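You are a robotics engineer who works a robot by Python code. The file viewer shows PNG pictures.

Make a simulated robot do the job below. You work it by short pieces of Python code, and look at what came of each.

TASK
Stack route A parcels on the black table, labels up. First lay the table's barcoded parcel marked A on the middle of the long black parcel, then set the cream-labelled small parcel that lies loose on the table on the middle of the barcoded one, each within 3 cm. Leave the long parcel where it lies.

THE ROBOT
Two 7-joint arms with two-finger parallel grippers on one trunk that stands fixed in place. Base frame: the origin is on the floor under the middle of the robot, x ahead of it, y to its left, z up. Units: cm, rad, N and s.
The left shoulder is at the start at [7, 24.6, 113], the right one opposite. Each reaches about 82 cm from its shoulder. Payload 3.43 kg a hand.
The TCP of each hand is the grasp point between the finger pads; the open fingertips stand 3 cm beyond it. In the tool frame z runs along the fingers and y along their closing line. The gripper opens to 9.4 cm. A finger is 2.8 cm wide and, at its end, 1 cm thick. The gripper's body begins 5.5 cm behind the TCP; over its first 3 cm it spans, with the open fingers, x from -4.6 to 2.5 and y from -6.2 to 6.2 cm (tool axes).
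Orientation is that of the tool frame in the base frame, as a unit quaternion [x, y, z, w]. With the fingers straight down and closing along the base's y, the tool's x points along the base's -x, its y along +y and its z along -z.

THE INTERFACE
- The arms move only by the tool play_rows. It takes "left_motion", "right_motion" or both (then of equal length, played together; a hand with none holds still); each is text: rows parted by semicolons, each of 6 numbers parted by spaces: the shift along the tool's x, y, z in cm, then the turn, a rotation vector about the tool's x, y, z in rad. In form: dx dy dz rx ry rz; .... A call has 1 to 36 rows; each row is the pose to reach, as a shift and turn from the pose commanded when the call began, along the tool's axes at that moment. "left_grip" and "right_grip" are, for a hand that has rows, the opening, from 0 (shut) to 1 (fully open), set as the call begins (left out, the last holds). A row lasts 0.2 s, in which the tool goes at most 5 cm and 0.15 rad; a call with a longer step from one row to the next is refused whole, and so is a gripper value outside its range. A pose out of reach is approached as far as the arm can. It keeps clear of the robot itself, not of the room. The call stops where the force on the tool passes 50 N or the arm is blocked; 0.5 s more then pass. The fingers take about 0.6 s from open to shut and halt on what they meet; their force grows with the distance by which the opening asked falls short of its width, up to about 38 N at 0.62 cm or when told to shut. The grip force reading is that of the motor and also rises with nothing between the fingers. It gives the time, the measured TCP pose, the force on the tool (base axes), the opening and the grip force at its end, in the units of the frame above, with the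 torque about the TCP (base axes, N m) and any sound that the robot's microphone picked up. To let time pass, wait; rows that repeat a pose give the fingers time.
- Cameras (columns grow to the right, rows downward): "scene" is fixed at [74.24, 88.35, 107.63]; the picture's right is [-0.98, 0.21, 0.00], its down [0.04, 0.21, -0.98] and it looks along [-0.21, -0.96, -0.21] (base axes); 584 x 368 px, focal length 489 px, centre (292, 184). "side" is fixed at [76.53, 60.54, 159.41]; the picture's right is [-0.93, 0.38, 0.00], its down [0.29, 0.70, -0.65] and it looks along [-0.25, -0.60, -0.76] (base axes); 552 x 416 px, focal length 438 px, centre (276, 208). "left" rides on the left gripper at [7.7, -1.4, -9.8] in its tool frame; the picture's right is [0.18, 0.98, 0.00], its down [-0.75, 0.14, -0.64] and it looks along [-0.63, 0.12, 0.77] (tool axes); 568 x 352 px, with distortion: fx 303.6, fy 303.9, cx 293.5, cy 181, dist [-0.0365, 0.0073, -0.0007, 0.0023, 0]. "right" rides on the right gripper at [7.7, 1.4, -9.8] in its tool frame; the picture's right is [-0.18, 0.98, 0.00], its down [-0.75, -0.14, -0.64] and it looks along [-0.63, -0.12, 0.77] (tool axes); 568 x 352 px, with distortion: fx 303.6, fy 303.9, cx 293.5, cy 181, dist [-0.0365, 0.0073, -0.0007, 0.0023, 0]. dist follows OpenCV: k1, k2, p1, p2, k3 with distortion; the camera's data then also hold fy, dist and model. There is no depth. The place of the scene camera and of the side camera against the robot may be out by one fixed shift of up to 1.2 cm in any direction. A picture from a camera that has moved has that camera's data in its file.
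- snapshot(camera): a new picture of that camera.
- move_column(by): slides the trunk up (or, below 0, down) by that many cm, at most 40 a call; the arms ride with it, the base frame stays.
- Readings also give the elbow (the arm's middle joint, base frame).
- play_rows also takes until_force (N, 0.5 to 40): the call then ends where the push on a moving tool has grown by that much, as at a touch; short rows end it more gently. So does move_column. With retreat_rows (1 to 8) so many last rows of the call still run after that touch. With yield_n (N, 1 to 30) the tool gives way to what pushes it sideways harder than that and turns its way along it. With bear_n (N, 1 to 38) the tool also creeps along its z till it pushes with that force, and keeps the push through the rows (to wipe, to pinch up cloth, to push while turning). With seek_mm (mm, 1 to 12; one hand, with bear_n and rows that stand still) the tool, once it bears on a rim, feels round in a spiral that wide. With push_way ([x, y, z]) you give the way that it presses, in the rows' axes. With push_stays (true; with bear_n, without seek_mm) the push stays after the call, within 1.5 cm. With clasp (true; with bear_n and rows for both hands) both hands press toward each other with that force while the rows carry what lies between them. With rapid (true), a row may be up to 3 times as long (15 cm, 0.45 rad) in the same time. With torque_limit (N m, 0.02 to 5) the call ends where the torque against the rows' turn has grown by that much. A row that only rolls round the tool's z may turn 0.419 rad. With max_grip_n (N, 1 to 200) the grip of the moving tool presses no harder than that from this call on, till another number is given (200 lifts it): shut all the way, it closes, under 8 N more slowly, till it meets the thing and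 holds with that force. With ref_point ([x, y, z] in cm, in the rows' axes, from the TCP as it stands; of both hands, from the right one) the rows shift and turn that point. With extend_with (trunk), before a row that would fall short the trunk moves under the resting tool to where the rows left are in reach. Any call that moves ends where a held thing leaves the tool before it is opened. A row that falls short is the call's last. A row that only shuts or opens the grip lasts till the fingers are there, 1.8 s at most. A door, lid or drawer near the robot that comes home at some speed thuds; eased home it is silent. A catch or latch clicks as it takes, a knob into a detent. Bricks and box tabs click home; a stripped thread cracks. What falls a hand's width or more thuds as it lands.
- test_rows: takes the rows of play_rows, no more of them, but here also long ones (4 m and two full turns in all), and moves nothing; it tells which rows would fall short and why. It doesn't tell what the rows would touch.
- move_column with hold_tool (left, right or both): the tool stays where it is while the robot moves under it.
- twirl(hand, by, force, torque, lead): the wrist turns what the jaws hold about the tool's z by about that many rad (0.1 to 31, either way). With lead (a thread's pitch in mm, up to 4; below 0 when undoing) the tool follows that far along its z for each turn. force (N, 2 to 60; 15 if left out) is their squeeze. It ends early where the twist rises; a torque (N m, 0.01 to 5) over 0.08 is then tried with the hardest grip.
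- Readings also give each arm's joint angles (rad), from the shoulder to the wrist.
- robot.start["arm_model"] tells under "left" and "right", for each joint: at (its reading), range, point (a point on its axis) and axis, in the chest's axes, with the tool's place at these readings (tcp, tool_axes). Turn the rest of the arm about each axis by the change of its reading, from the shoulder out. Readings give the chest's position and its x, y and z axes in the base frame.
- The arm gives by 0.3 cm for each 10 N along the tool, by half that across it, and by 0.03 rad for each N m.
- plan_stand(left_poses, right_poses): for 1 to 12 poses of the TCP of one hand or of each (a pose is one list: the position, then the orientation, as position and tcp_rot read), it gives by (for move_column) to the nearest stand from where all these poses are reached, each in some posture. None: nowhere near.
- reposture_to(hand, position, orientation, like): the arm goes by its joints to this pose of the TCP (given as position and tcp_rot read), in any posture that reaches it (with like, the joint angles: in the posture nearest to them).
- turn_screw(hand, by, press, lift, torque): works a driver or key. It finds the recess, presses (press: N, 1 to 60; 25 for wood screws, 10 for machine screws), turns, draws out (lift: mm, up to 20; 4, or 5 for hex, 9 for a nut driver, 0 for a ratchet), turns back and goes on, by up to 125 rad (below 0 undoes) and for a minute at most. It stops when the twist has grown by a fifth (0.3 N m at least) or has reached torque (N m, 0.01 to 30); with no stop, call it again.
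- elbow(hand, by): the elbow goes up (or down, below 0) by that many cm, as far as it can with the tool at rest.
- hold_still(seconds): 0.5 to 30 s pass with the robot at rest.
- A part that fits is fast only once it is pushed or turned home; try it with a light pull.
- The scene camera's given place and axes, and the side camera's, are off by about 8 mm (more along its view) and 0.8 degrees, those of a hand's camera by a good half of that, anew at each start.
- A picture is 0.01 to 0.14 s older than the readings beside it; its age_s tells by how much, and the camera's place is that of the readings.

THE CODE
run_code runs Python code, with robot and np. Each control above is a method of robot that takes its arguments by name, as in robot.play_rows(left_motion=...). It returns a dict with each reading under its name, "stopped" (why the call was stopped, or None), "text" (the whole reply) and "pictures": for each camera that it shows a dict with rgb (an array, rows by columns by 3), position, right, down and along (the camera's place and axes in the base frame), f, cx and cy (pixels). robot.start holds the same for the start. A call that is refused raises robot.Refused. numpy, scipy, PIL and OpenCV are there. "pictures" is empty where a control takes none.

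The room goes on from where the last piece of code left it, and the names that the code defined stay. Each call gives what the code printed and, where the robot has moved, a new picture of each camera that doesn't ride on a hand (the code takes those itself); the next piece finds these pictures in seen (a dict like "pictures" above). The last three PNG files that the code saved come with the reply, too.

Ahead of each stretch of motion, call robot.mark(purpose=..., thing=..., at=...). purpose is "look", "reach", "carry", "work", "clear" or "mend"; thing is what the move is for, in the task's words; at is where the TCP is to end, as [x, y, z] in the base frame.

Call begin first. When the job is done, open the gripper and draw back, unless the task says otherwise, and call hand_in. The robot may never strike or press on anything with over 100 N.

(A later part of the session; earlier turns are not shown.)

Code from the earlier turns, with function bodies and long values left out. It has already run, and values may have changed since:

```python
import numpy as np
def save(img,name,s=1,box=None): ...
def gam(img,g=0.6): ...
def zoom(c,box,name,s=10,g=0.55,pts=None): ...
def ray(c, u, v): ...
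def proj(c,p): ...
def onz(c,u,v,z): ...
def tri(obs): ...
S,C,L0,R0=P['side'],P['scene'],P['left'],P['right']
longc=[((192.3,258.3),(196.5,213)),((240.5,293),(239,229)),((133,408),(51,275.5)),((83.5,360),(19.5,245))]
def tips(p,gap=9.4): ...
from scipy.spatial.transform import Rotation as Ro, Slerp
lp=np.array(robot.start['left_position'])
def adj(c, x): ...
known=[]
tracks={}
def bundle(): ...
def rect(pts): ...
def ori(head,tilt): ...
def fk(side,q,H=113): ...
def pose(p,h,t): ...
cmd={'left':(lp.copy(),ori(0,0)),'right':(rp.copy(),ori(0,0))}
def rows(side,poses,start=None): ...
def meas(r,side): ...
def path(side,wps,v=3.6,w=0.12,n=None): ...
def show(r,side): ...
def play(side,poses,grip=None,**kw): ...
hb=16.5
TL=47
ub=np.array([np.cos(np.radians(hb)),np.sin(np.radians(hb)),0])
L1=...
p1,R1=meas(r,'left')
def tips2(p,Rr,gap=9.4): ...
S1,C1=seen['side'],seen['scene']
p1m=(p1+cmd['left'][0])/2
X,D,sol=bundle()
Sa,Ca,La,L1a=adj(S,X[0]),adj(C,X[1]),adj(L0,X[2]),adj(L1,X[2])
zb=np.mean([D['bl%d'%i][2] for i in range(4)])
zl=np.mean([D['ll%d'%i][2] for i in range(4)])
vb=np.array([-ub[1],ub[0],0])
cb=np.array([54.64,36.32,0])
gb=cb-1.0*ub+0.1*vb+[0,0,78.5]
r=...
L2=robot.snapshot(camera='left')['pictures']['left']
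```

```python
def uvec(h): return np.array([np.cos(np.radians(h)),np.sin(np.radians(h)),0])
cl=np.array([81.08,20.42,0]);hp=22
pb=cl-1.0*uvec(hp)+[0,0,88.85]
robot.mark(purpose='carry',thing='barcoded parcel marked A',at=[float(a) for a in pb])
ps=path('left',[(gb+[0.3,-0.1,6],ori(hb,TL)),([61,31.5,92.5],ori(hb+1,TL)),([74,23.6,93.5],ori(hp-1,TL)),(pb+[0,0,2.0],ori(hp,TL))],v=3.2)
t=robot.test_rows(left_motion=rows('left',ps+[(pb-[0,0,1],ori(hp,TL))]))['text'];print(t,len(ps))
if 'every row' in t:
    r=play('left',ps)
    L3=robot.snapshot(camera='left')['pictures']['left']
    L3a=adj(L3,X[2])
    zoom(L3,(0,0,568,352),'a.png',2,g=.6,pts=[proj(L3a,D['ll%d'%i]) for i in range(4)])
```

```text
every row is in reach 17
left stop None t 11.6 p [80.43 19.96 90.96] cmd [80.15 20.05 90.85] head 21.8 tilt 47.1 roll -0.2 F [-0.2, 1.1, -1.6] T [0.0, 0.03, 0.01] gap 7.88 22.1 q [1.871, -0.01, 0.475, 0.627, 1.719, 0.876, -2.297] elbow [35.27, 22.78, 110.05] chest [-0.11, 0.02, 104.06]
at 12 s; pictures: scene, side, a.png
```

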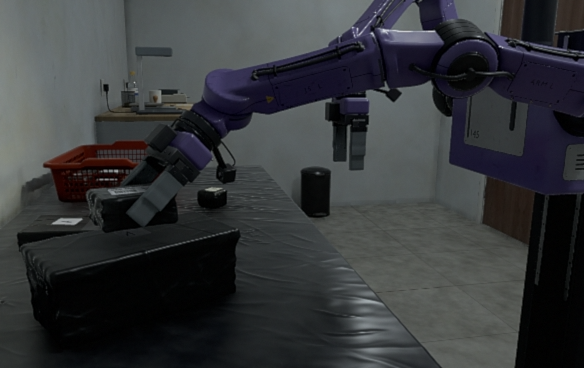

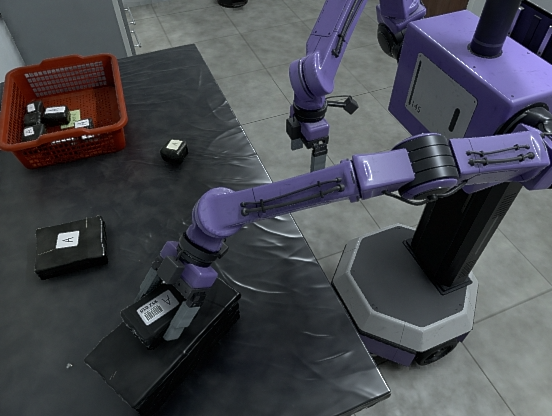

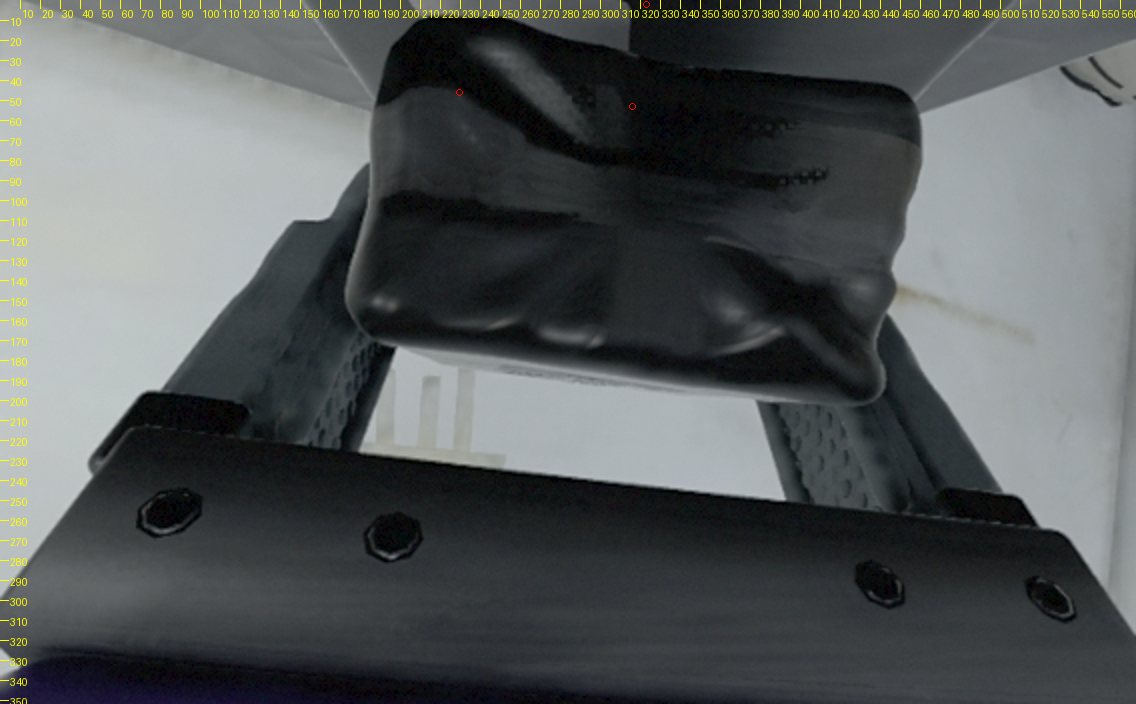

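```python
p0=cmd['left'][0]
ps=[(p0-[0,0,d],ori(hp,TL)) for d in (0.4,0.8,1.2,1.5,1.75,2.0,2.2,2.4,2.6,2.8,3.0)]
r=play('left',ps,until_force=3.0)
print(r['text'][:600])
L4=robot.snapshot(camera='left')['pictures']['left']
zoom(L4,(0,0,568,352),'a.png',2,g=.6)
C4=robot.snapshot(camera='scene')['pictures']['scene']
zoom(C4,(10,140,260,300),'b.png',5,g=.5)
```

```text
left stop stopped in row 10 (left hand): the force on the tool changed by as much as was asked; the commanded pose now lies on the row's line, as far along as the tool got t 14.2 p [80.14 20.   88.65] cmd [80.14 20.   88.65] head 21.8 tilt 47.1 roll -0.1 F [-0.1, 0.5, 0.8] T [-0.02, -0.01, -0.03] gap 7.88 22.3 q [1.847, -0.01, 0.463, 0.648, 1.691, 0.84, -2.232] elbow [35.62, 22.9, 109.24] chest [-0.14, -0.0, 104.05]
clock: 14.2
left_position: [80.14, 20.0, 88.65]
left_tcp_rot: [-0.174, 0.9, 0.075, 0.392]
left_contact_force: [-0.1, 0.5, 0.8]
left_ft_torque: [-0.02, -0.01, -0.03]
left_finger_gap: 7.88
left_finger_force: 22.3
left_joint angles: [1.847, -0.01, 0.463, 0.648, 1.691, 0.84, -2.232]
left_elbow: [35.62, 22.9, 109.24]
right_position: [42.26, -4.17, 93.06]
right_tcp_rot: [0.0, 1.0, 0.0, 0.0]
right_contact_force: [-0.3, 0.0, -0.2]
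right_ft_torque: [0.01, 0.02, 0.0]
right_finger_gap: 9.4
right_finger_force: 0.1
right_joint angles: [2.793, -0.087, 0.553, 1.89, 0.148, -1.07, 0.925]
right_elbow: [19.26, -
at 14 s; pictures: scene, side, a.png, b.png
```

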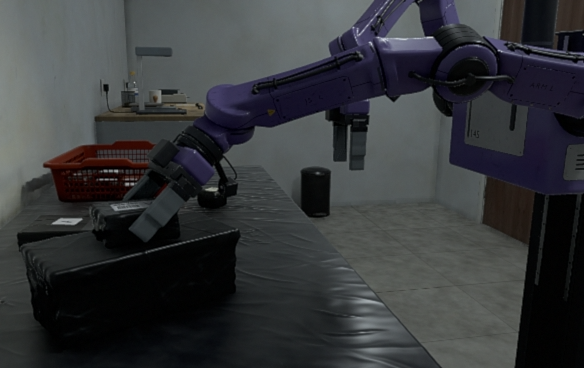

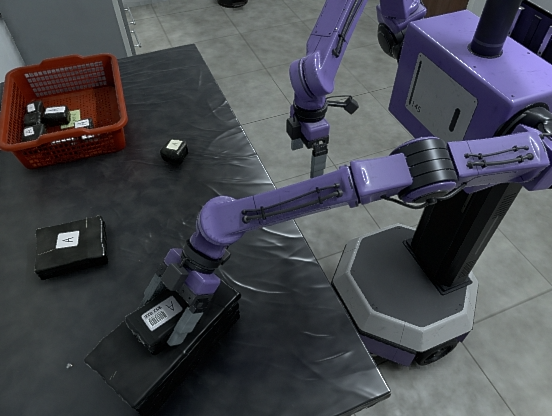

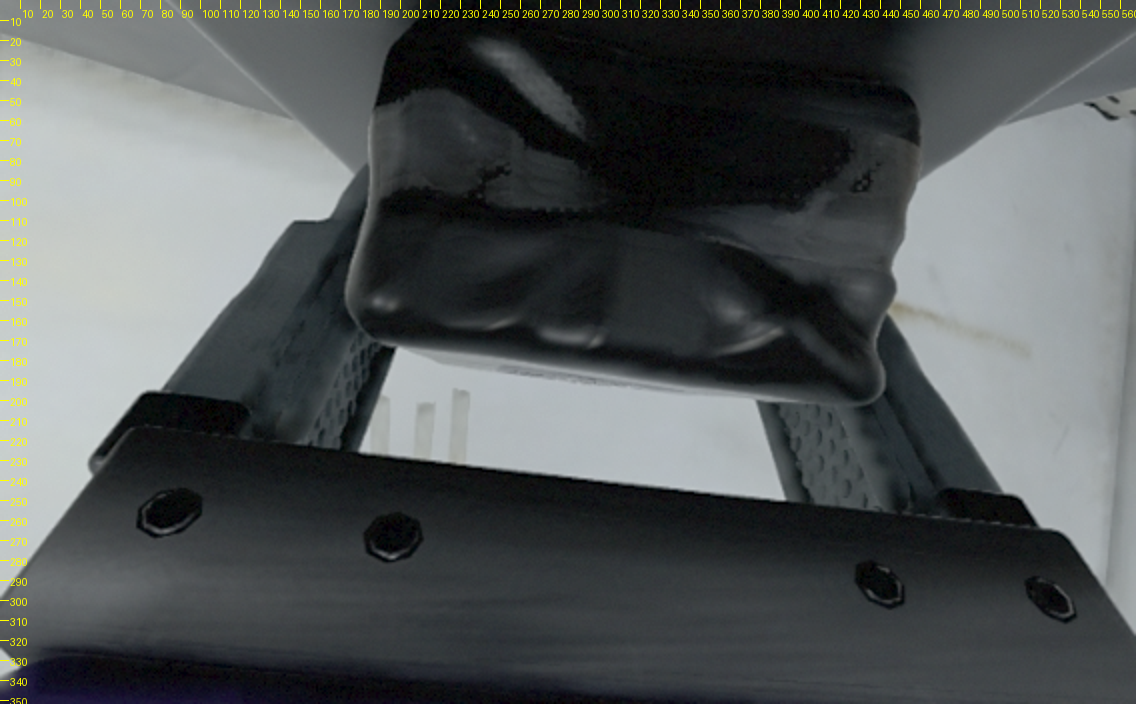

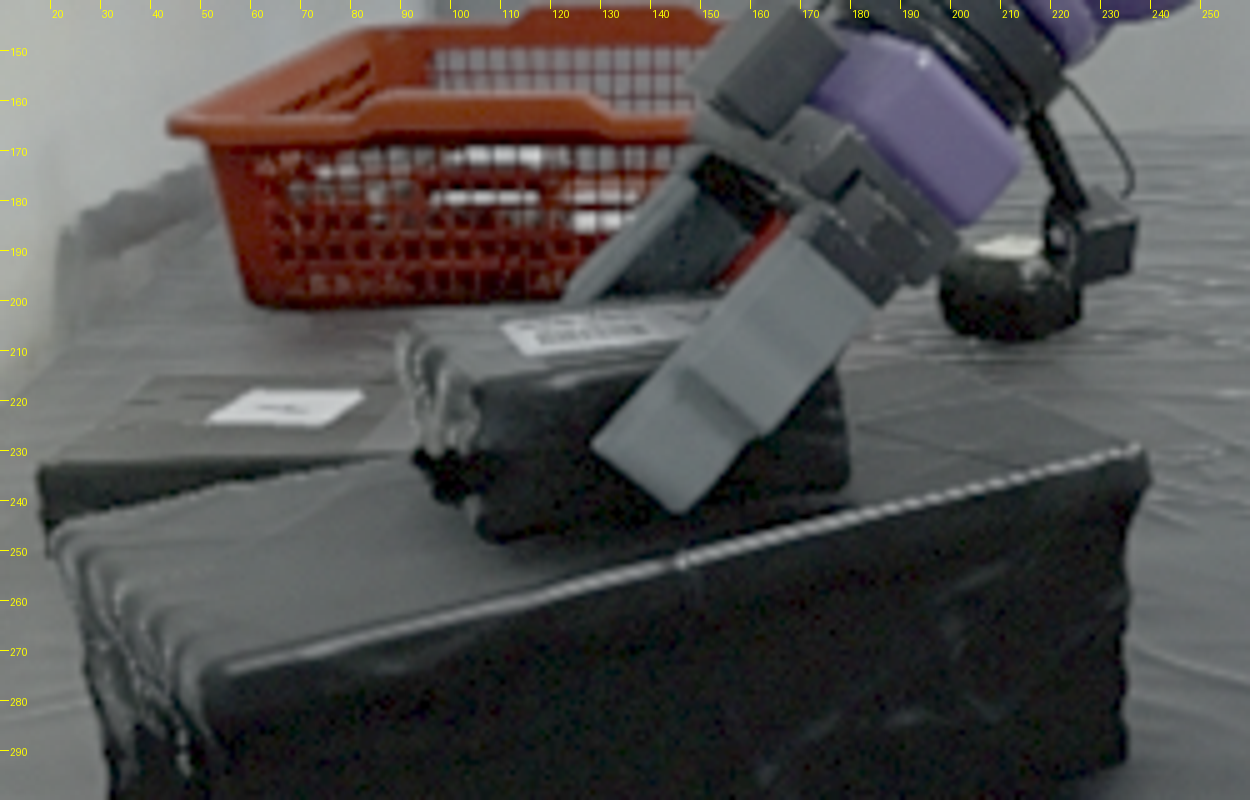

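```python
zb_place=cmd['left'][0][2]
cmd['left']=(np.array([pb[0],pb[1],zb_place]),ori(hp,TL))
p0=cmd['left'][0]
wait=np.array([63,16.5,96.5])
robot.mark(purpose='clear',thing='barcoded parcel marked A',at=[float(a) for a in wait])
ps=path('left',[(p0-3.0*uvec(hp)+[0,0,4.2],ori(hp,TL)),(p0-7.5*uvec(hp)+[0,0,7],ori(hp-2,TL)),(wait,ori(0,TL))],v=2.8)
t=robot.test_rows(left_motion=rows('left',ps))['text'];print(t,len(ps))
if 'every row' in t:
    r=play('left',[cmd['left']],grip=1)
    if r['left_finger_gap']>9.1:
        r=play('left',ps)
def avg(cam,n=8):
    ps=[robot.snapshot(camera=cam)['pictures'][cam] for _ in range(n)]
    c=dict(ps[0]);c['rgb']=np.mean([p['rgb'] for p in ps],0);return c
S5=avg('side',4);C5=avg('scene',4)
zoom(S5,(70,245,255,416),'a.png',6)
zoom(C5,(10,140,260,300),'b.png',5,g=.5)
zoom(S5,(0,50,220,180),'c.png',6)
```

```text
every row is in reach 10
left stop None t 14.8 p [80.15 20.01 88.62] cmd [80.15 20.05 88.65] head 21.8 tilt 47.1 roll -0.1 F [0.3, 0.1, -0.4] T [-0.01, 0.0, -0.02] gap 9.39 0.1 q [1.847, -0.01, 0.463, 0.648, 1.691, 0.838, -2.232] elbow [35.62, 22.9, 109.24] chest [-0.12, 0.01, 104.06]
left stop None t 17.1 p [62.88 16.47 96.46] cmd [63.  16.5 96.5] head -0.2 tilt 47.0 roll 0.2 F [0.0, 0.4, 0.1] T [0.01, 0.01, 0.0] gap 9.39 0.0 q [2.599, 0.237, 0.403, 1.819, 1.389, 0.517, -1.796] elbow [24.32, 30.18, 127.15] chest [-0.12, 0.05, 104.03]
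at 17 s; pictures: scene, side, a.png, b.png, c.png
```

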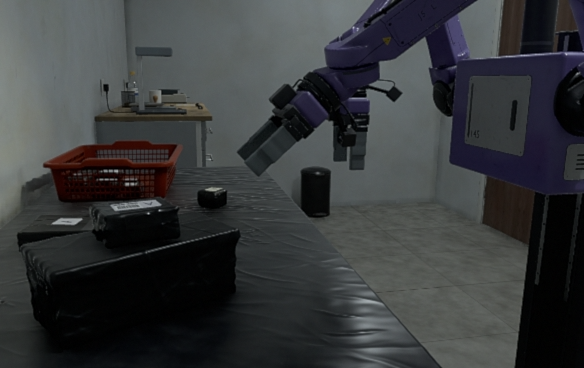

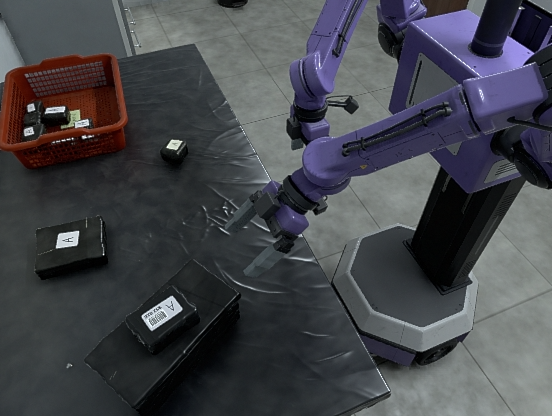

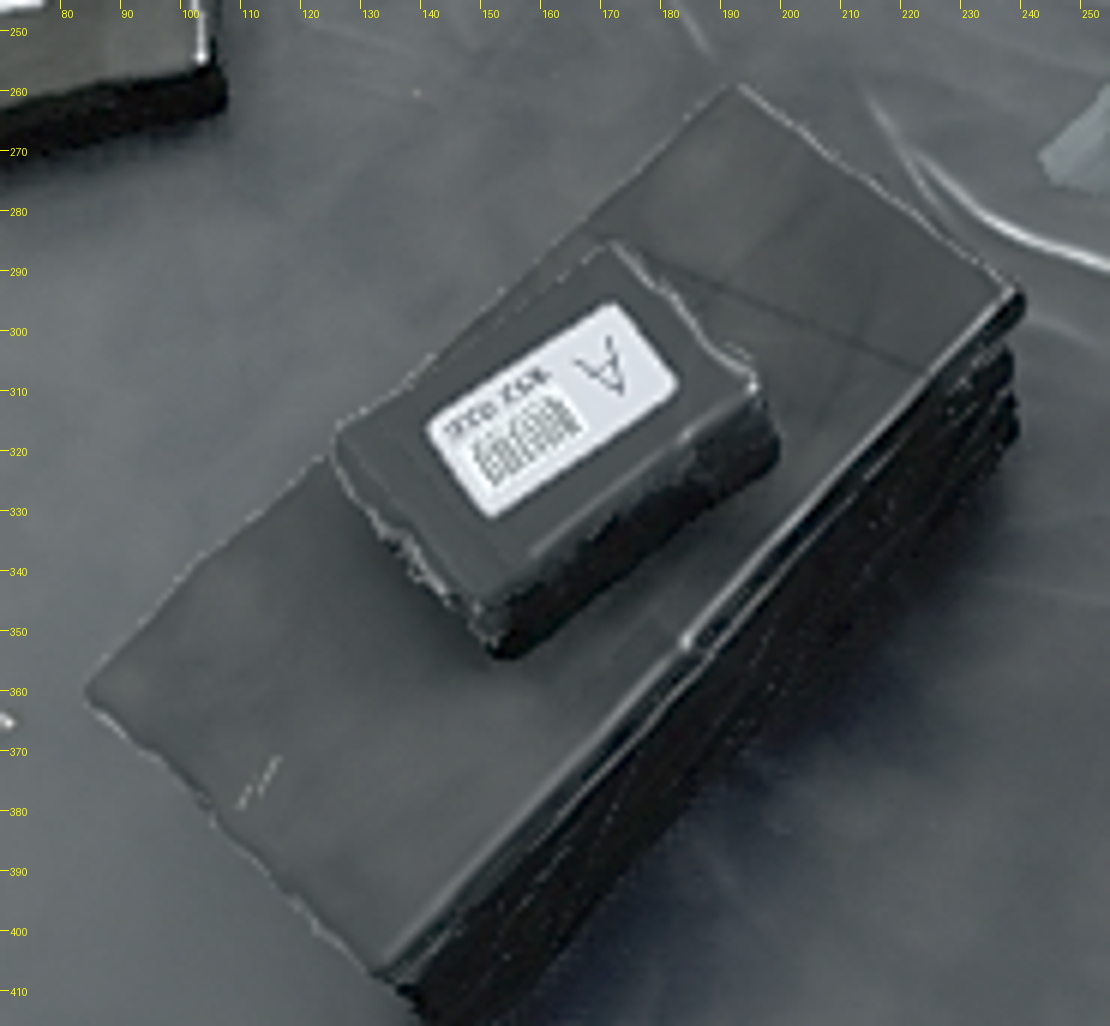

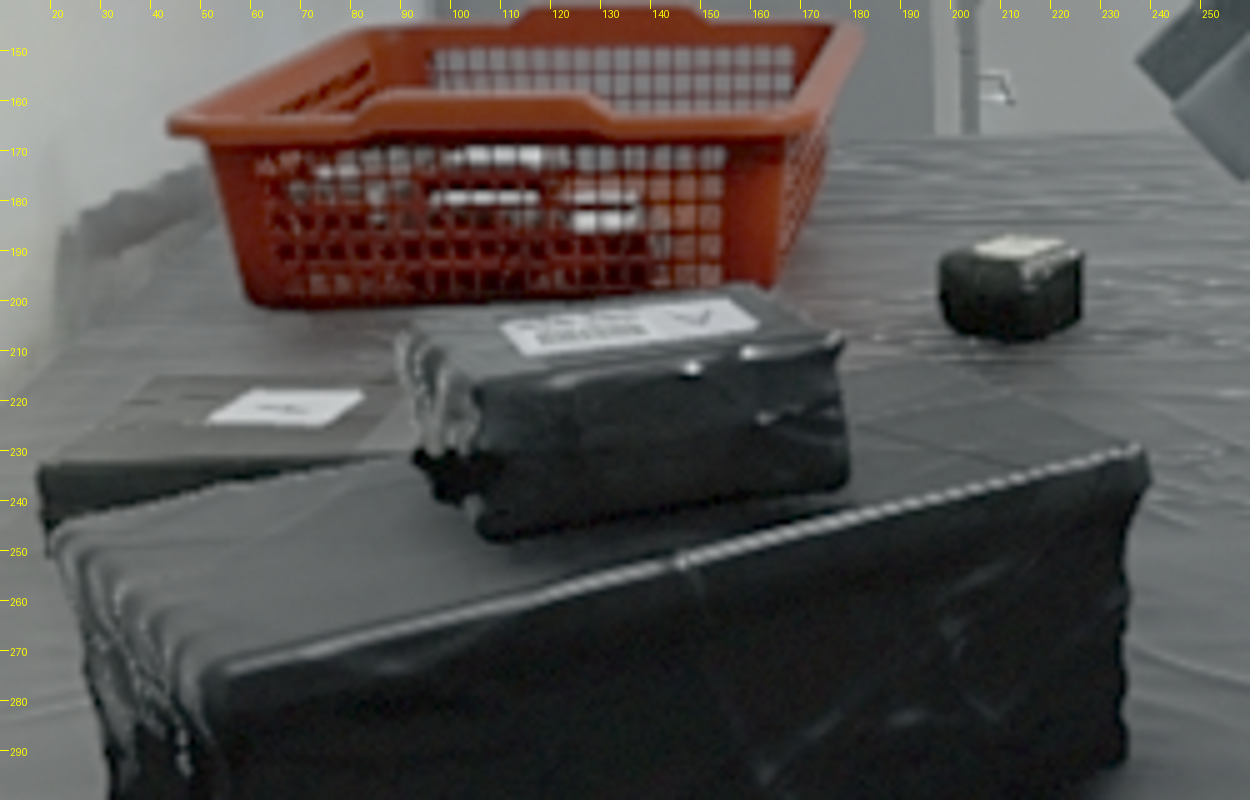

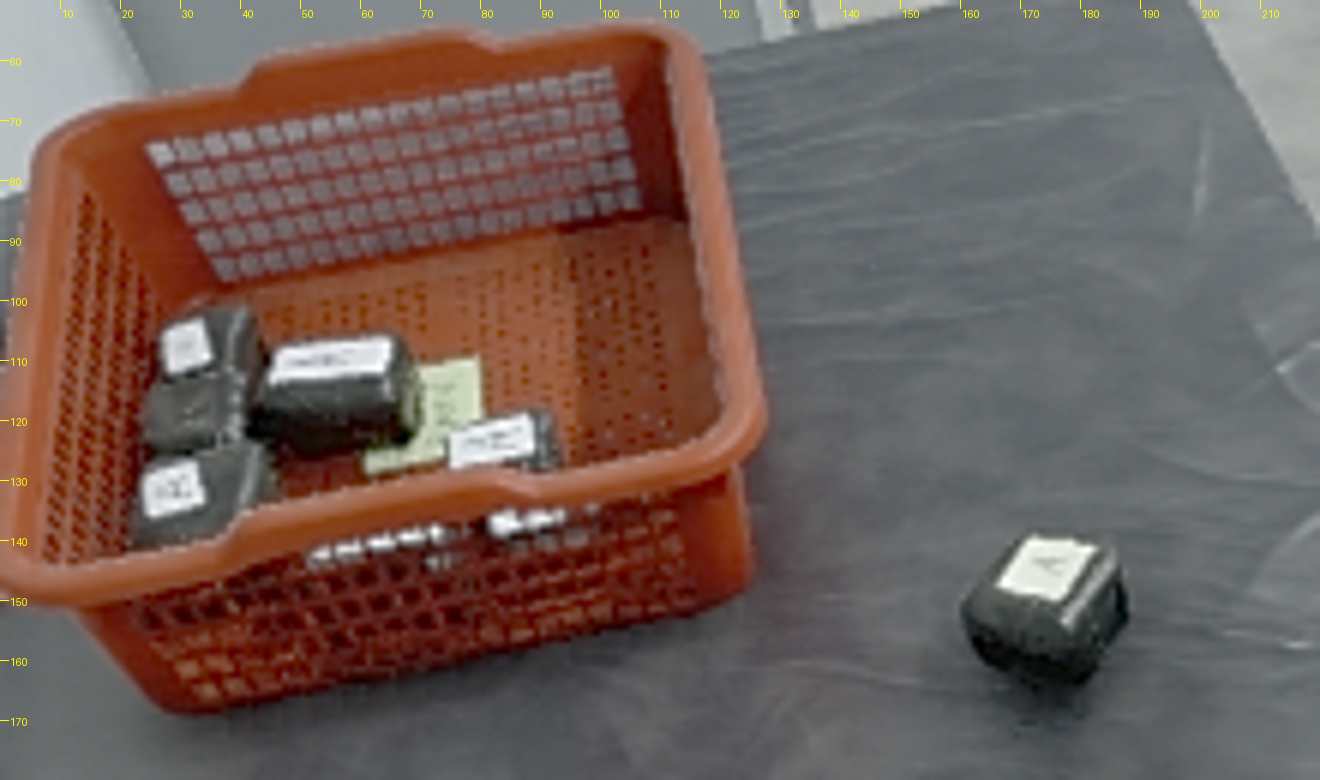

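```python
for s,c in [((172.3,295),(155,199.3)),((183.5,309.3),(162.5,206)),((151.5,331.7),(115,211.2)),((140.5,316.3),(109.5,204.2))]: print(tri([(Sa,*s),(Ca,*c)]))
rect([onz(Sa,*p,89.25) for p in [(171.5,284),(197.5,309),(150,346),(124,317.5)]])
print('basket corner',tri([(Sa,126,122),(Ca,173,165)]))
rect([onz(Sa,*p,78.7) for p in [(171,138.5),(187,142),(178,156),(160,151)]])
cc=np.array([67.75,-34.0,0]);hc=-40;TR=20
Rc=ori(hc,TR)
gc=cc-0.35*uvec(hc)+[0,0,78.7]
robot.mark(purpose='reach',thing='cream-labelled small parcel',at=[float(a) for a in gc])
ps=path('right',[([58,-25,91],ori(hc*.75,TR*.75)),(gc-7*Rc.apply([0,0,1]),Rc)])
t=robot.test_rows(right_motion=rows('right',ps+[(gc,Rc)]))['text'];print(t,len(ps))
if 'every row' in t:
    r=play('right',ps)
    R1p=avg('right',2);R1a=adj(R1p,X[3])
    zoom(R1p,(0,0,568,352),'a.png',2,g=.7,pts=[proj(R1a,D['cl%d'%i]) for i in range(4)])
```

```text
(array([78.53, 17.89, 89.74]), [0.02, 0.02])
(array([77.38, 21.25, 89.56]), [0.0, 0.0])
(array([83.32, 23.33, 89.65]), [0.02, 0.02])
(array([84.47, 19.91, 89.78]), [0.02, 0.02])
[[78.14 15.31 89.25]
 [75.11 21.94 89.25]
 [84.11 25.5  89.25]
 [87.22 18.76 89.25]] centre [81.15 20.38 89.25]
  len 7.29 ang 114.6
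  len 9.68 ang 21.6
  len 7.42 ang -65.3
  len 9.71 ang -159.2
basket corner (array([ 77.79, -41.76,  84.51]), [0.18, 0.18])
[[ 67.72 -37.72  78.7 ]
 [ 63.96 -34.6   78.7 ]
 [ 67.64 -29.92  78.7 ]
 [ 71.68 -33.71  78.7 ]] centre [ 67.75 -33.99  78.7 ]
  len 4.89 ang 140.3
  len 5.95 ang 51.8
  len 5.54 ang -43.2
  len 5.64 ang -134.7
every row is in reach 14
right stop None t 20.5 p [ 65.7  -32.22  85.46] cmd [ 65.65 -32.24  85.28] head -39.9 tilt 20.1 roll -0.2 F [-0.9, 0.1, -0.6] T [0.01, 0.0, 0.0] gap 9.4 0.0 q [2.241, -0.005, -0.106, 1.278, 0.014, -0.808, 0.991] elbow [31.69, -24.52, 119.86] chest [-0.11, 0.03, 104.03]
at 21 s; pictures: scene, side, a.png
```

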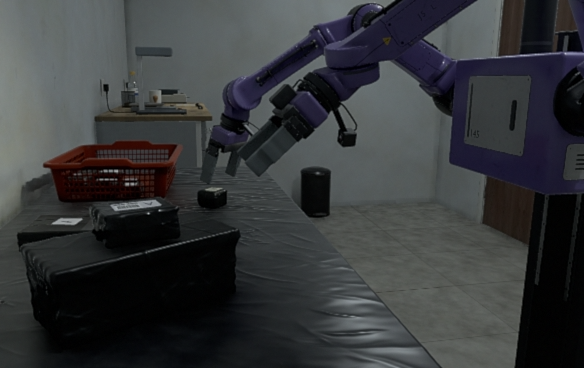

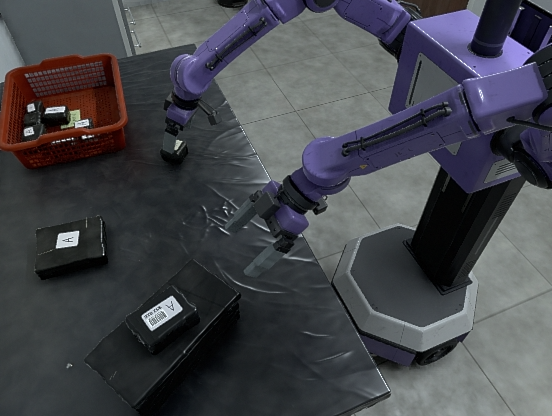

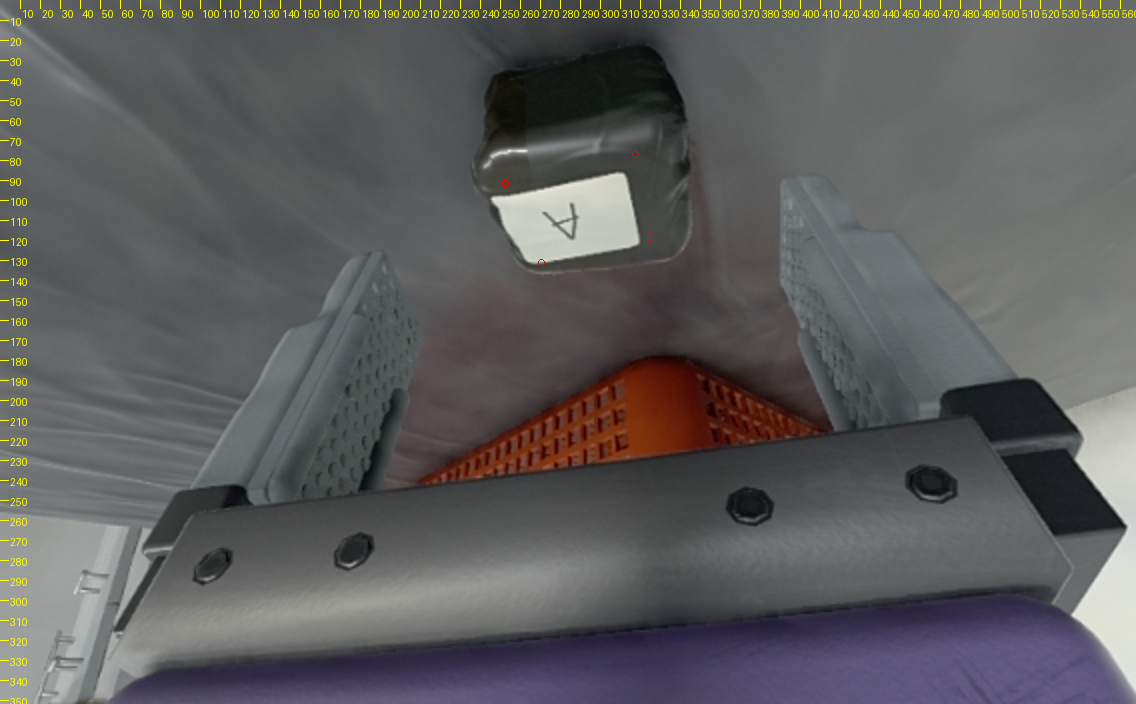

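```python
for i,uv in [(0,(262,133.5)),(1,(244.5,98.5)),(2,(313,86)),(3,(320.5,123))]: tracks['cl%d'%i].append(('right',R1p,uv))
X,D,sol=bundle()
print(X[:,:3],np.degrees(X[:,3:]),np.abs(sol.fun).max())
for k,v in D.items(): print(k,v)
Sa,Ca,R1a=adj(S,X[0]),adj(C,X[1]),adj(R1p,X[3])
zc=np.mean([D['cl%d'%i][2] for i in range(4)])
rect([onz(R1a,*p,zc-.7) for p in [(232,80),(343,60),(346,128),(256,139)]])
rect([onz(Sa,*p,zc-.7) for p in [(171,138.5),(187,142),(178,156),(160,151)]])
print(onz(R1a,245,37,75.3),onz(R1a,330,21,75.3))
zoom(R1p,(210,0,370,160),'a.png',6,g=.6,pts=[proj(R1a,D['cl%d'%i]) for i in range(4)])
```

```text
[[ 0.57  1.23  0.42]
 [ 0.56  0.97 -0.05]
 [ 0.02  0.05  1.13]
 [ 0.08  0.17  0.02]] [[ 0.34 -0.2  -0.06]
 [ 0.2   0.02 -0.54]
 [-0.72  0.26  0.1 ]
 [-0.04  0.03 -0.  ]] 2.0888472715511184
bl0 [51.85 34.01 79.47]
bl1 [51.04 37.44 79.5 ]
bl2 [57.16 38.92 79.44]
bl3 [57.99 35.44 79.49]
ll0 [81.26 15.76 85.52]
ll1 [79.06 19.43 85.27]
ll2 [82.56 21.45 85.13]
ll3 [84.73 17.86 85.25]
cl0 [ 67.77 -37.43  79.11]
cl1 [ 65.03 -35.27  79.25]
cl2 [ 67.51 -32.23  79.25]
cl3 [ 70.01 -34.18  79.31]
corner [46.27 43.46 74.81]
farcorner [ 46.44 -93.77  74.76]
speck [100.69  16.1   75.09]
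[[ 64.08 -35.11  78.53]
 [ 68.11 -30.39  78.53]
 [ 72.53 -34.08  78.53]
 [ 68.15 -38.73  78.53]] centre [ 68.22 -34.58  78.53]
  len 6.20 ang 49.5
  len 5.77 ang -39.8
  len 6.39 ang -133.3
  len 5.44 ang 138.3
[[ 67.74 -38.42  78.53]
 [ 63.96 -35.25  78.53]
 [ 67.66 -30.52  78.53]
 [ 71.73 -34.37  78.53]] centre [ 67.77 -34.64  78.53]
  len 4.94 ang 140.0
  len 6.01 ang 51.9
  len 5.60 ang -43.4
  len 5.69 ang -134.6
[ 64.35 -34.33  75.3 ] [ 67.72 -30.44  75.3 ]
at 21 s; pictures: a.png
```

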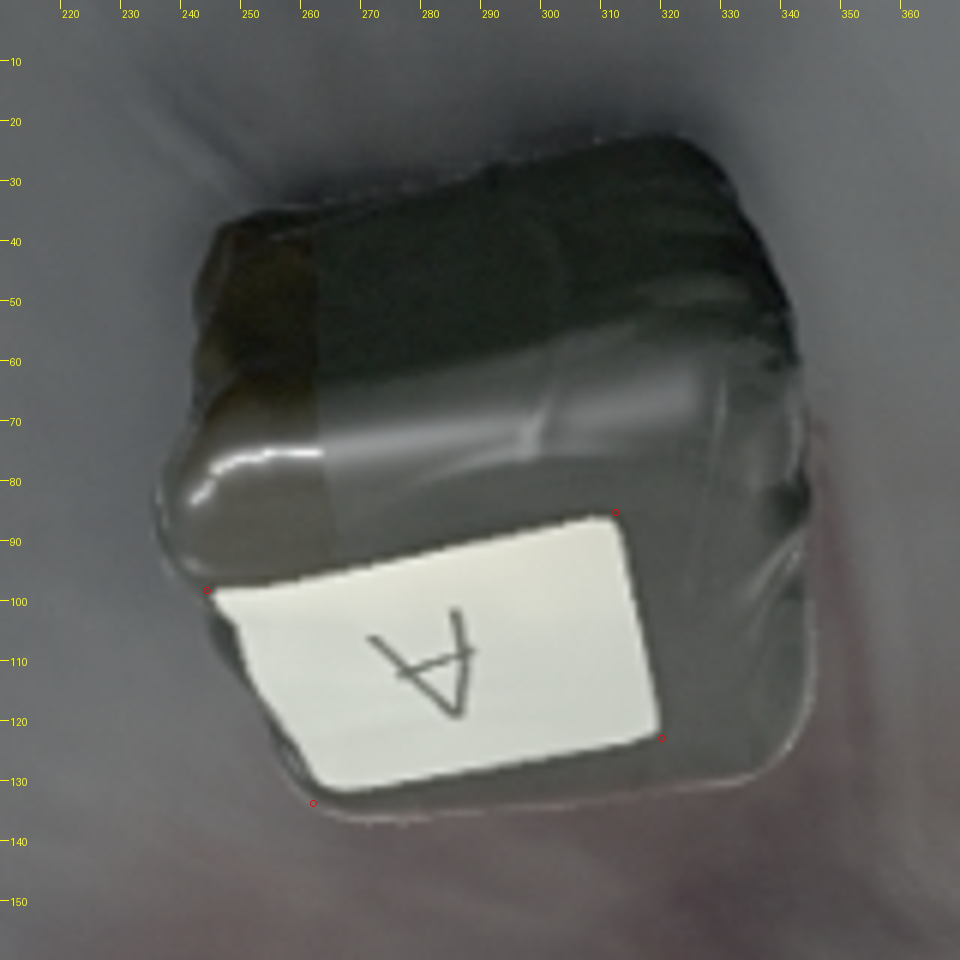

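```python
cc=np.array([68.0,-34.35,0])
gc=cc-0.5*uvec(hc)+[0,0,78.65]
robot.mark(purpose='reach',thing='cream-labelled small parcel',at=[float(a) for a in gc])
r=play('right',path('right',[(gc,Rc)],v=1.7))
if not r['stopped'] and np.linalg.norm(r['right_contact_force'])<6:
    r=play('right',[cmd['right']],grip=0,max_grip_n=15)
R2p=avg('right',1)
zoom(R2p,(0,0,568,352),'a.png',2,g=.6)
hr=-30;cr=np.array([59.,-9.,0])
pr=cr-0.5*uvec(hr)+[0,0,78.65]
gl=cr-1.2*uvec(hr)+[0,0,78.4]
print(robot.test_rows(right_motion=rows('right',[(gc+[0,0,5],Rc),(pr+[0,0,5],ori(hr,TR)),(pr,ori(hr,TR))]))['text'])
print(robot.test_rows(left_motion=rows('left',[(gl+[0,0,6],ori(hr,TL)),(gl,ori(hr,TL)),([62,-2,95],ori(hr+10,TL)),([80,20.3,96],ori(5,TL)),([80,20.3,92.5],ori(5,TL))]))['text'])
```

```text
right stop None t 22.2 p [ 67.58 -33.97  78.65] cmd [ 67.62 -34.03  78.65] head -39.9 tilt 20.1 roll -0.2 F [0.0, -0.3, 1.1] T [-0.02, 0.0, -0.02] gap 9.4 0.0 q [2.03, 0.031, -0.117, 1.107, 0.003, -0.756, 0.962] elbow [34.19, -25.86, 114.04] chest [-0.08, 0.01, 104.03]
right stop None t 24.2 p [ 67.62 -33.86  78.68] cmd [ 67.62 -34.03  78.65] head -39.9 tilt 20.1 roll -0.2 F [-1.2, 0.1, 0.8] T [0.0, 0.01, -0.04] gap 6.27 13.7 q [2.03, 0.03, -0.117, 1.107, 0.005, -0.756, 0.963] elbow [34.27, -25.86, 114.22] chest [-0.1, 0.02, 104.03]
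every row is in reach
every row is in reach
at 24 s; pictures: scene, side, a.png
```

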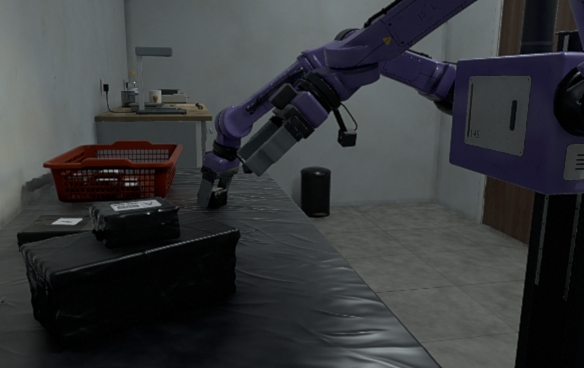

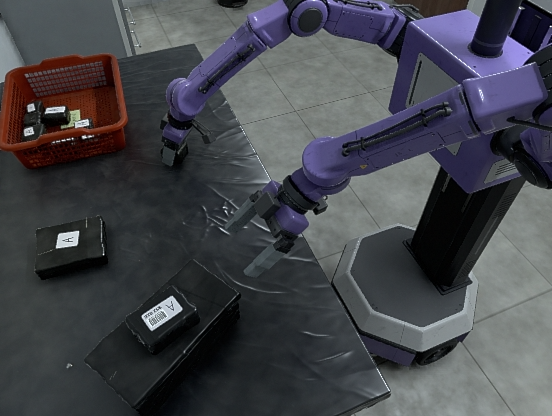

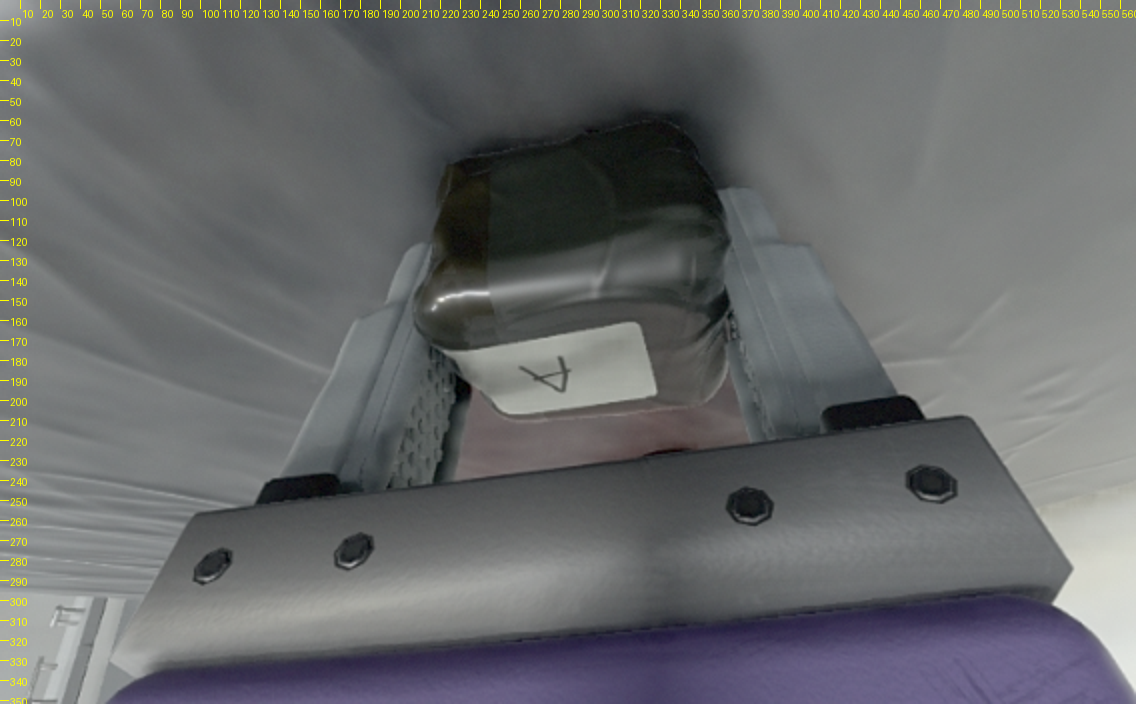

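```python
robot.mark(purpose='carry',thing='cream-labelled small parcel',at=[float(a) for a in pr])
Rr_=ori(hr,TR)
ps=path('right',[(gc+[-0.6,1.2,3.2],Rc),((gc+pr)/2+[0,0,5.5],ori((hc+hr)/2,TR)),(pr+[0.5,-1.5,3.4],Rr_),(pr+[0,0,0.8],Rr_)],v=3.0)
t=robot.test_rows(right_motion=rows('right',ps))['text'];print(t,len(ps))
if 'every row' in t:
    r=play('right',ps)
    if not r['stopped']:
        r=play('right',[(pr+[0,0,d],Rr_) for d in (0.5,0.25,0.05,-0.15,-0.35,-0.55,-0.75)],until_force=3.0)
R3p=avg('right',1)
zoom(R3p,(0,0,568,352),'a.png',2,g=.6)
```

```text
every row is in reach 14
right stop None t 27.4 p [58.44 -8.68 79.4 ] cmd [58.57 -8.75 79.45] head -30.0 tilt 20.0 roll 0.2 F [0.4, -0.5, -0.2] T [0.01, -0.02, 0.0] gap 6.27 13.3 q [2.255, -0.223, 0.328, 1.484, -0.487, -0.74, 1.611] elbow [30.57, -17.24, 119.35] chest [-0.02, -0.03, 103.93]
right stop stopped in row 6 (right hand): the force on the tool changed by as much as was asked; the commanded pose now lies on the row's line, as far along as the tool got t 29.1 p [58.48 -8.73 78.78] cmd [58.48 -8.73 78.78] head -29.8 tilt 20.0 roll 0.2 F [-0.5, 0.3, 0.1] T [0.0, 0.0, 0.0] gap 6.27 14.1 q [2.239, -0.234, 0.318, 1.478, -0.49, -0.723, 1.609] elbow [30.86, -16.91, 119.01] chest [-0.03, -0.02, 103.92]
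at 29 s; pictures: scene, side, a.png
```

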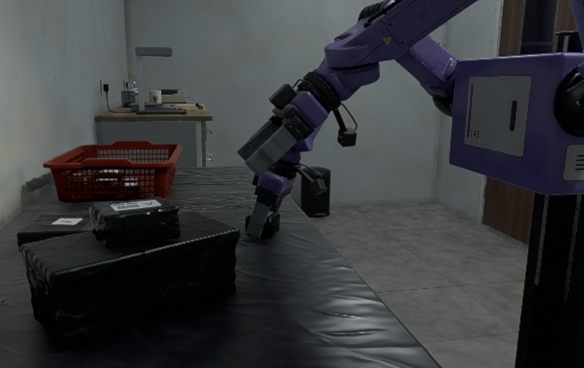

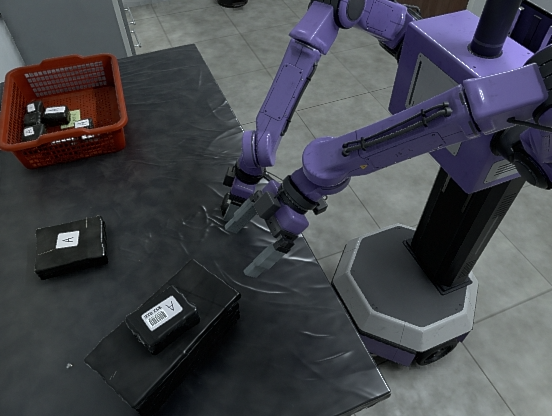

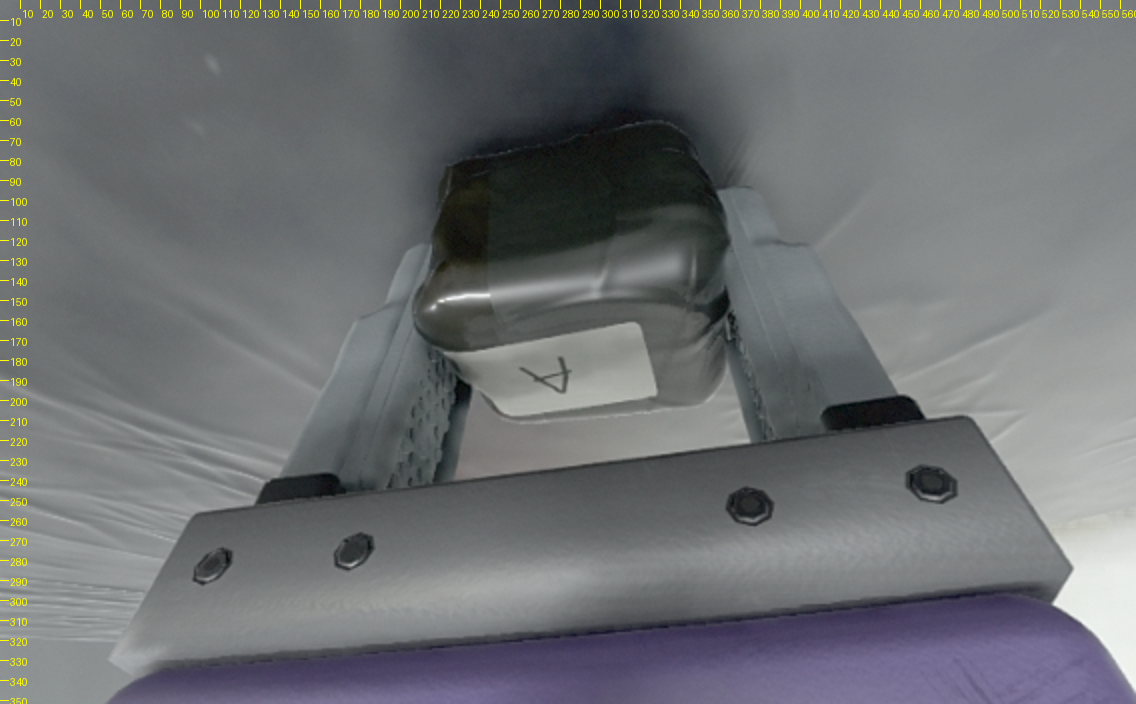

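```python
p0=cmd['right'][0];cmd['right']=(p0,Rr_)
rest=np.array([52,-31,93.])
robot.mark(purpose='clear',thing='cream-labelled small parcel',at=[float(a) for a in rest])
ps=path('right',[(p0-5.5*Rr_.apply([0,0,1]),Rr_),([55,-14,89],Rr_),(rest,ori(-25,12))],v=3.2)
t=robot.test_rows(right_motion=rows('right',ps))['text'];print(t,len(ps))
assert 'every row' in t
r=play('right',[cmd['right']],grip=1)
assert r['right_finger_gap']>8.5
r=play('right',ps)
assert not r['stopped']
S6=avg('side',2)
Rl=ori(hr,TL)
gl=cr-1.2*uvec(hr)+[0,0,78.5]
robot.mark(purpose='reach',thing='cream-labelled small parcel',at=[float(a) for a in gl])
ps=path('left',[([57,0,90.5],ori(hr*.75,TL)),(gl-2.5*uvec(hr)+[0,0,5.7],Rl)])
t=robot.test_rows(left_motion=rows('left',ps+[(gl,Rl)]))['text'];print(t,len(ps))
assert 'every row' in t
r=play('left',ps)
L6=avg('left',2);L6a=adj(L6,X[2])
Rz=Ro.from_euler('z',hr-hc,degrees=True)
pred=[Rz.apply(D['cl%d'%i]-cc)+cr for i in range(4)]
zoom(L6,(0,0,568,352),'a.png',2,g=.6,pts=[proj(L6a,p) for p in pred])
S7=avg('side',2)
zoom(S7,(200,160,300,240),'b.png',10,pts=[proj(Sa,p) for p in pred])
```

```text
every row is in reach 13
right stop None t 29.6 p [58.48 -8.65 78.62] cmd [58.48 -8.73 78.78] head -29.8 tilt 20.0 roll 0.2 F [0.5, 0.0, 0.6] T [-0.01, 0.03, 0.01] gap 9.36 0.1 q [2.241, -0.236, 0.318, 1.482, -0.49, -0.721, 1.611] elbow [30.86, -16.91, 119.01] chest [-0.04, -0.02, 103.93]
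right stop None t 32.8 p [ 52.07 -31.01  93.03] cmd [ 52. -31.  93.] head -25.1 tilt 12.2 roll 0.2 F [-0.5, 0.8, 0.2] T [-0.03, -0.02, 0.0] gap 9.36 0.0 q [2.754, 0.445, 0.152, 1.852, -0.478, -1.002, 1.115] elbow [19.4, -36.89, 127.14] chest [-0.04, -0.03, 103.91]
every row is in reach 11
left stop None t 35.5 p [55.69 -7.29 84.08] cmd [55.8  -7.15 84.2 ] head -30.2 tilt 46.7 roll 0.3 F [-0.7, 0.1, -0.6] T [0.02, -0.03, 0.03] gap 9.39 0.0 q [2.238, -0.063, 0.698, 1.744, 0.78, 0.494, -1.368] elbow [31.08, 21.01, 120.03] chest [-0.03, -0.07, 103.91]
at 35 s; pictures: scene, side, a.png, b.png
```

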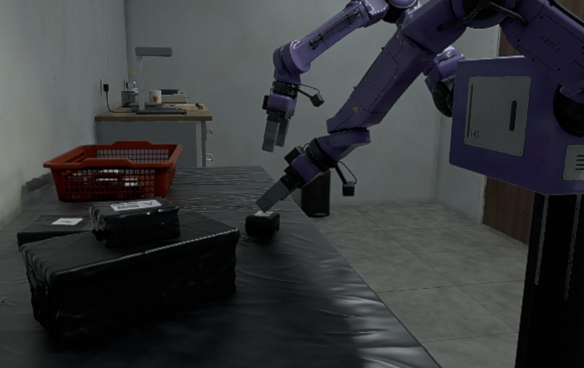

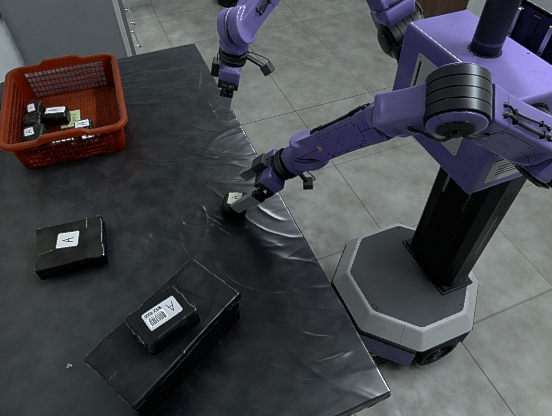

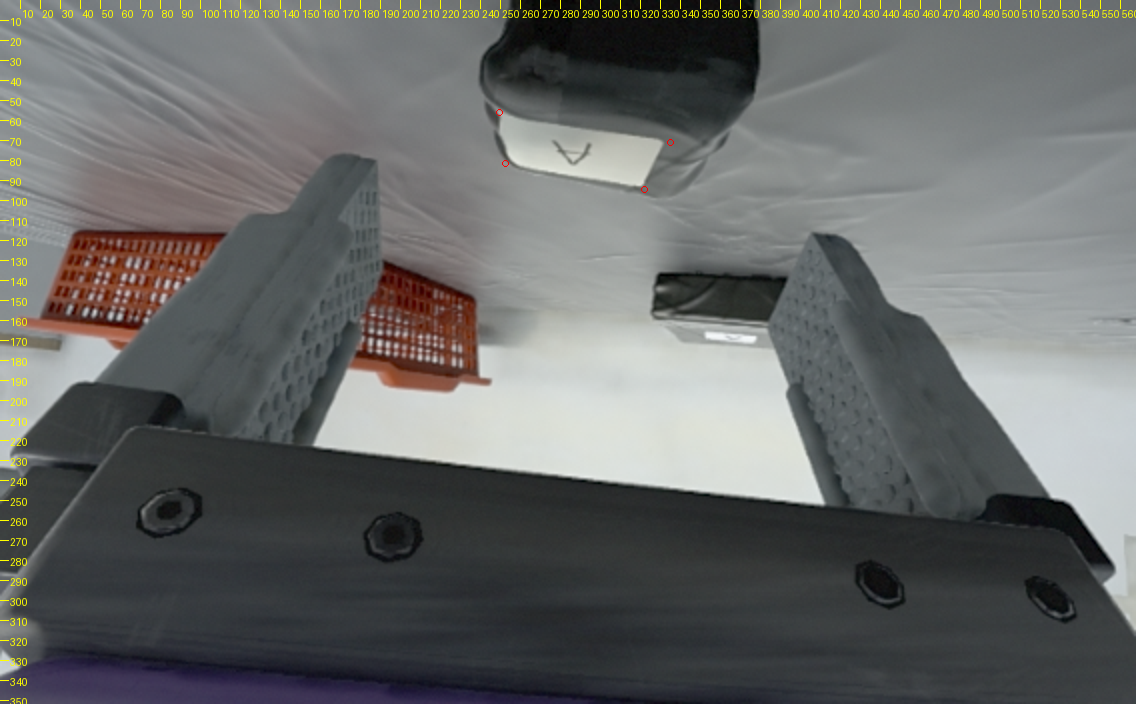

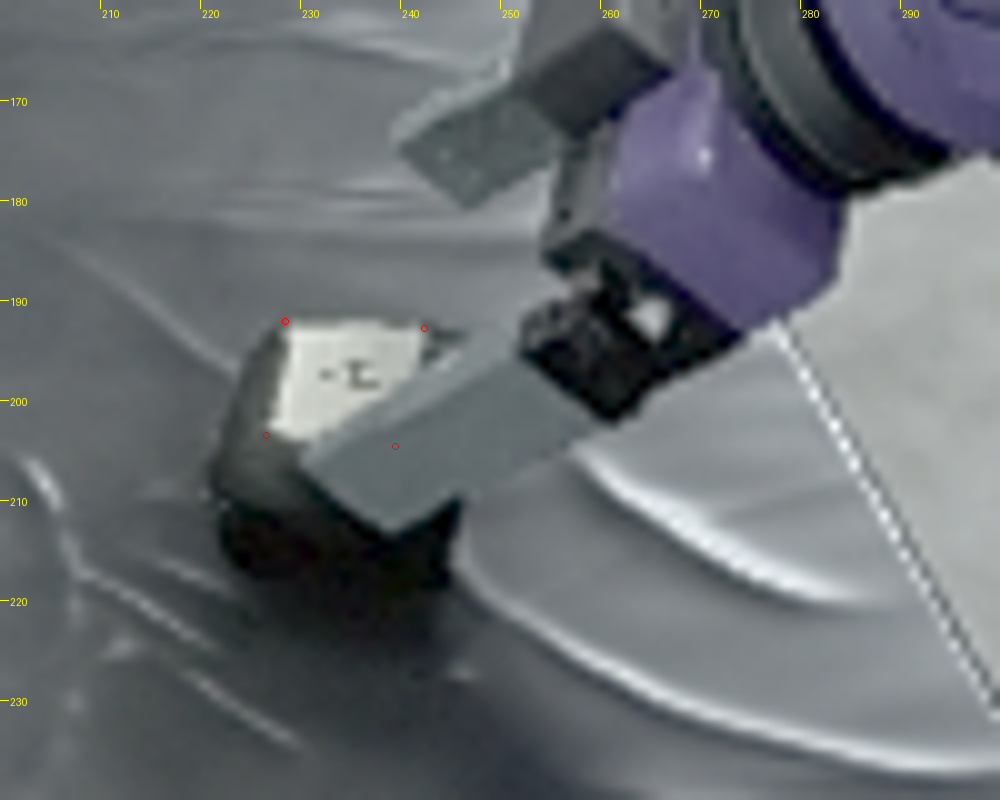

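```python
r=play('left',path('left',[(gl,Rl)],v=1.5))
assert not r['stopped'] and np.linalg.norm(r['left_contact_force'])<6
r=play('left',[cmd['left']],grip=0,max_grip_n=16)
L7=avg('left',1);zoom(L7,(0,0,568,352),'a.png',2,g=.6)
assert 5.7<r['left_finger_gap']<6.7
ct=np.array([81.15,20.38,0]);ht=20
pt=ct-1.2*uvec(ht)+[0,0,93.25];Rt=ori(ht,TL)
robot.mark(purpose='carry',thing='cream-labelled small parcel',at=[float(a) for a in pt])
ps=path('left',[(gl+[0.3,0.6,5],ori(hr+1,TL)),([64,0,92.5],ori(-14,TL)),([75,14,97.5],ori(11,TL)),(pt+[0,0,1.8],Rt)],v=3.2)
t=robot.test_rows(left_motion=rows('left',ps+[(pt-[0,0,1],Rt)]))['text'];print(t,len(ps))
assert 'every row' in t
r=play('left',ps)
L8=avg('left',1);zoom(L8,(0,0,568,352),'b.png',2,g=.6)
C8=avg('scene',2);zoom(C8,(10,110,260,280),'c.png',5,g=.5)
```

```text
left stop None t 37.1 p [57.76 -8.35 78.4 ] cmd [57.96 -8.4  78.5 ] head -30.1 tilt 46.5 roll 0.3 F [-0.5, -0.5, 0.2] T [0.0, -0.04, -0.03] gap 9.39 0.1 q [2.039, -0.124, 0.663, 1.569, 0.658, 0.497, -1.323] elbow [33.4, 19.14, 114.71] chest [-0.02, -0.05, 103.91]
left stop None t 39.0 p [57.89 -8.63 78.31] cmd [57.96 -8.4  78.5 ] head -30.1 tilt 46.6 roll -0.1 F [-0.4, 0.3, -0.3] T [0.0, 0.03, -0.02] gap 6.26 13.6 q [2.037, -0.122, 0.665, 1.566, 0.658, 0.494, -1.319] elbow [33.69, 19.26, 114.61] chest [-0.04, -0.06, 103.91]
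every row is in reach 19
left stop None t 43.4 p [80.   19.77 95.03] cmd [80.02 19.97 95.05] head 19.9 tilt 47.0 roll -0.1 F [-0.8, -0.5, -0.6] T [0.03, -0.02, -0.01] gap 6.26 13.2 q [1.953, 0.03, 0.543, 0.684, 1.688, 0.916, -2.367] elbow [35.0, 24.04, 112.59] chest [-0.03, -0.04, 103.98]
at 43 s; pictures: scene, side, a.png, b.png, c.png
```

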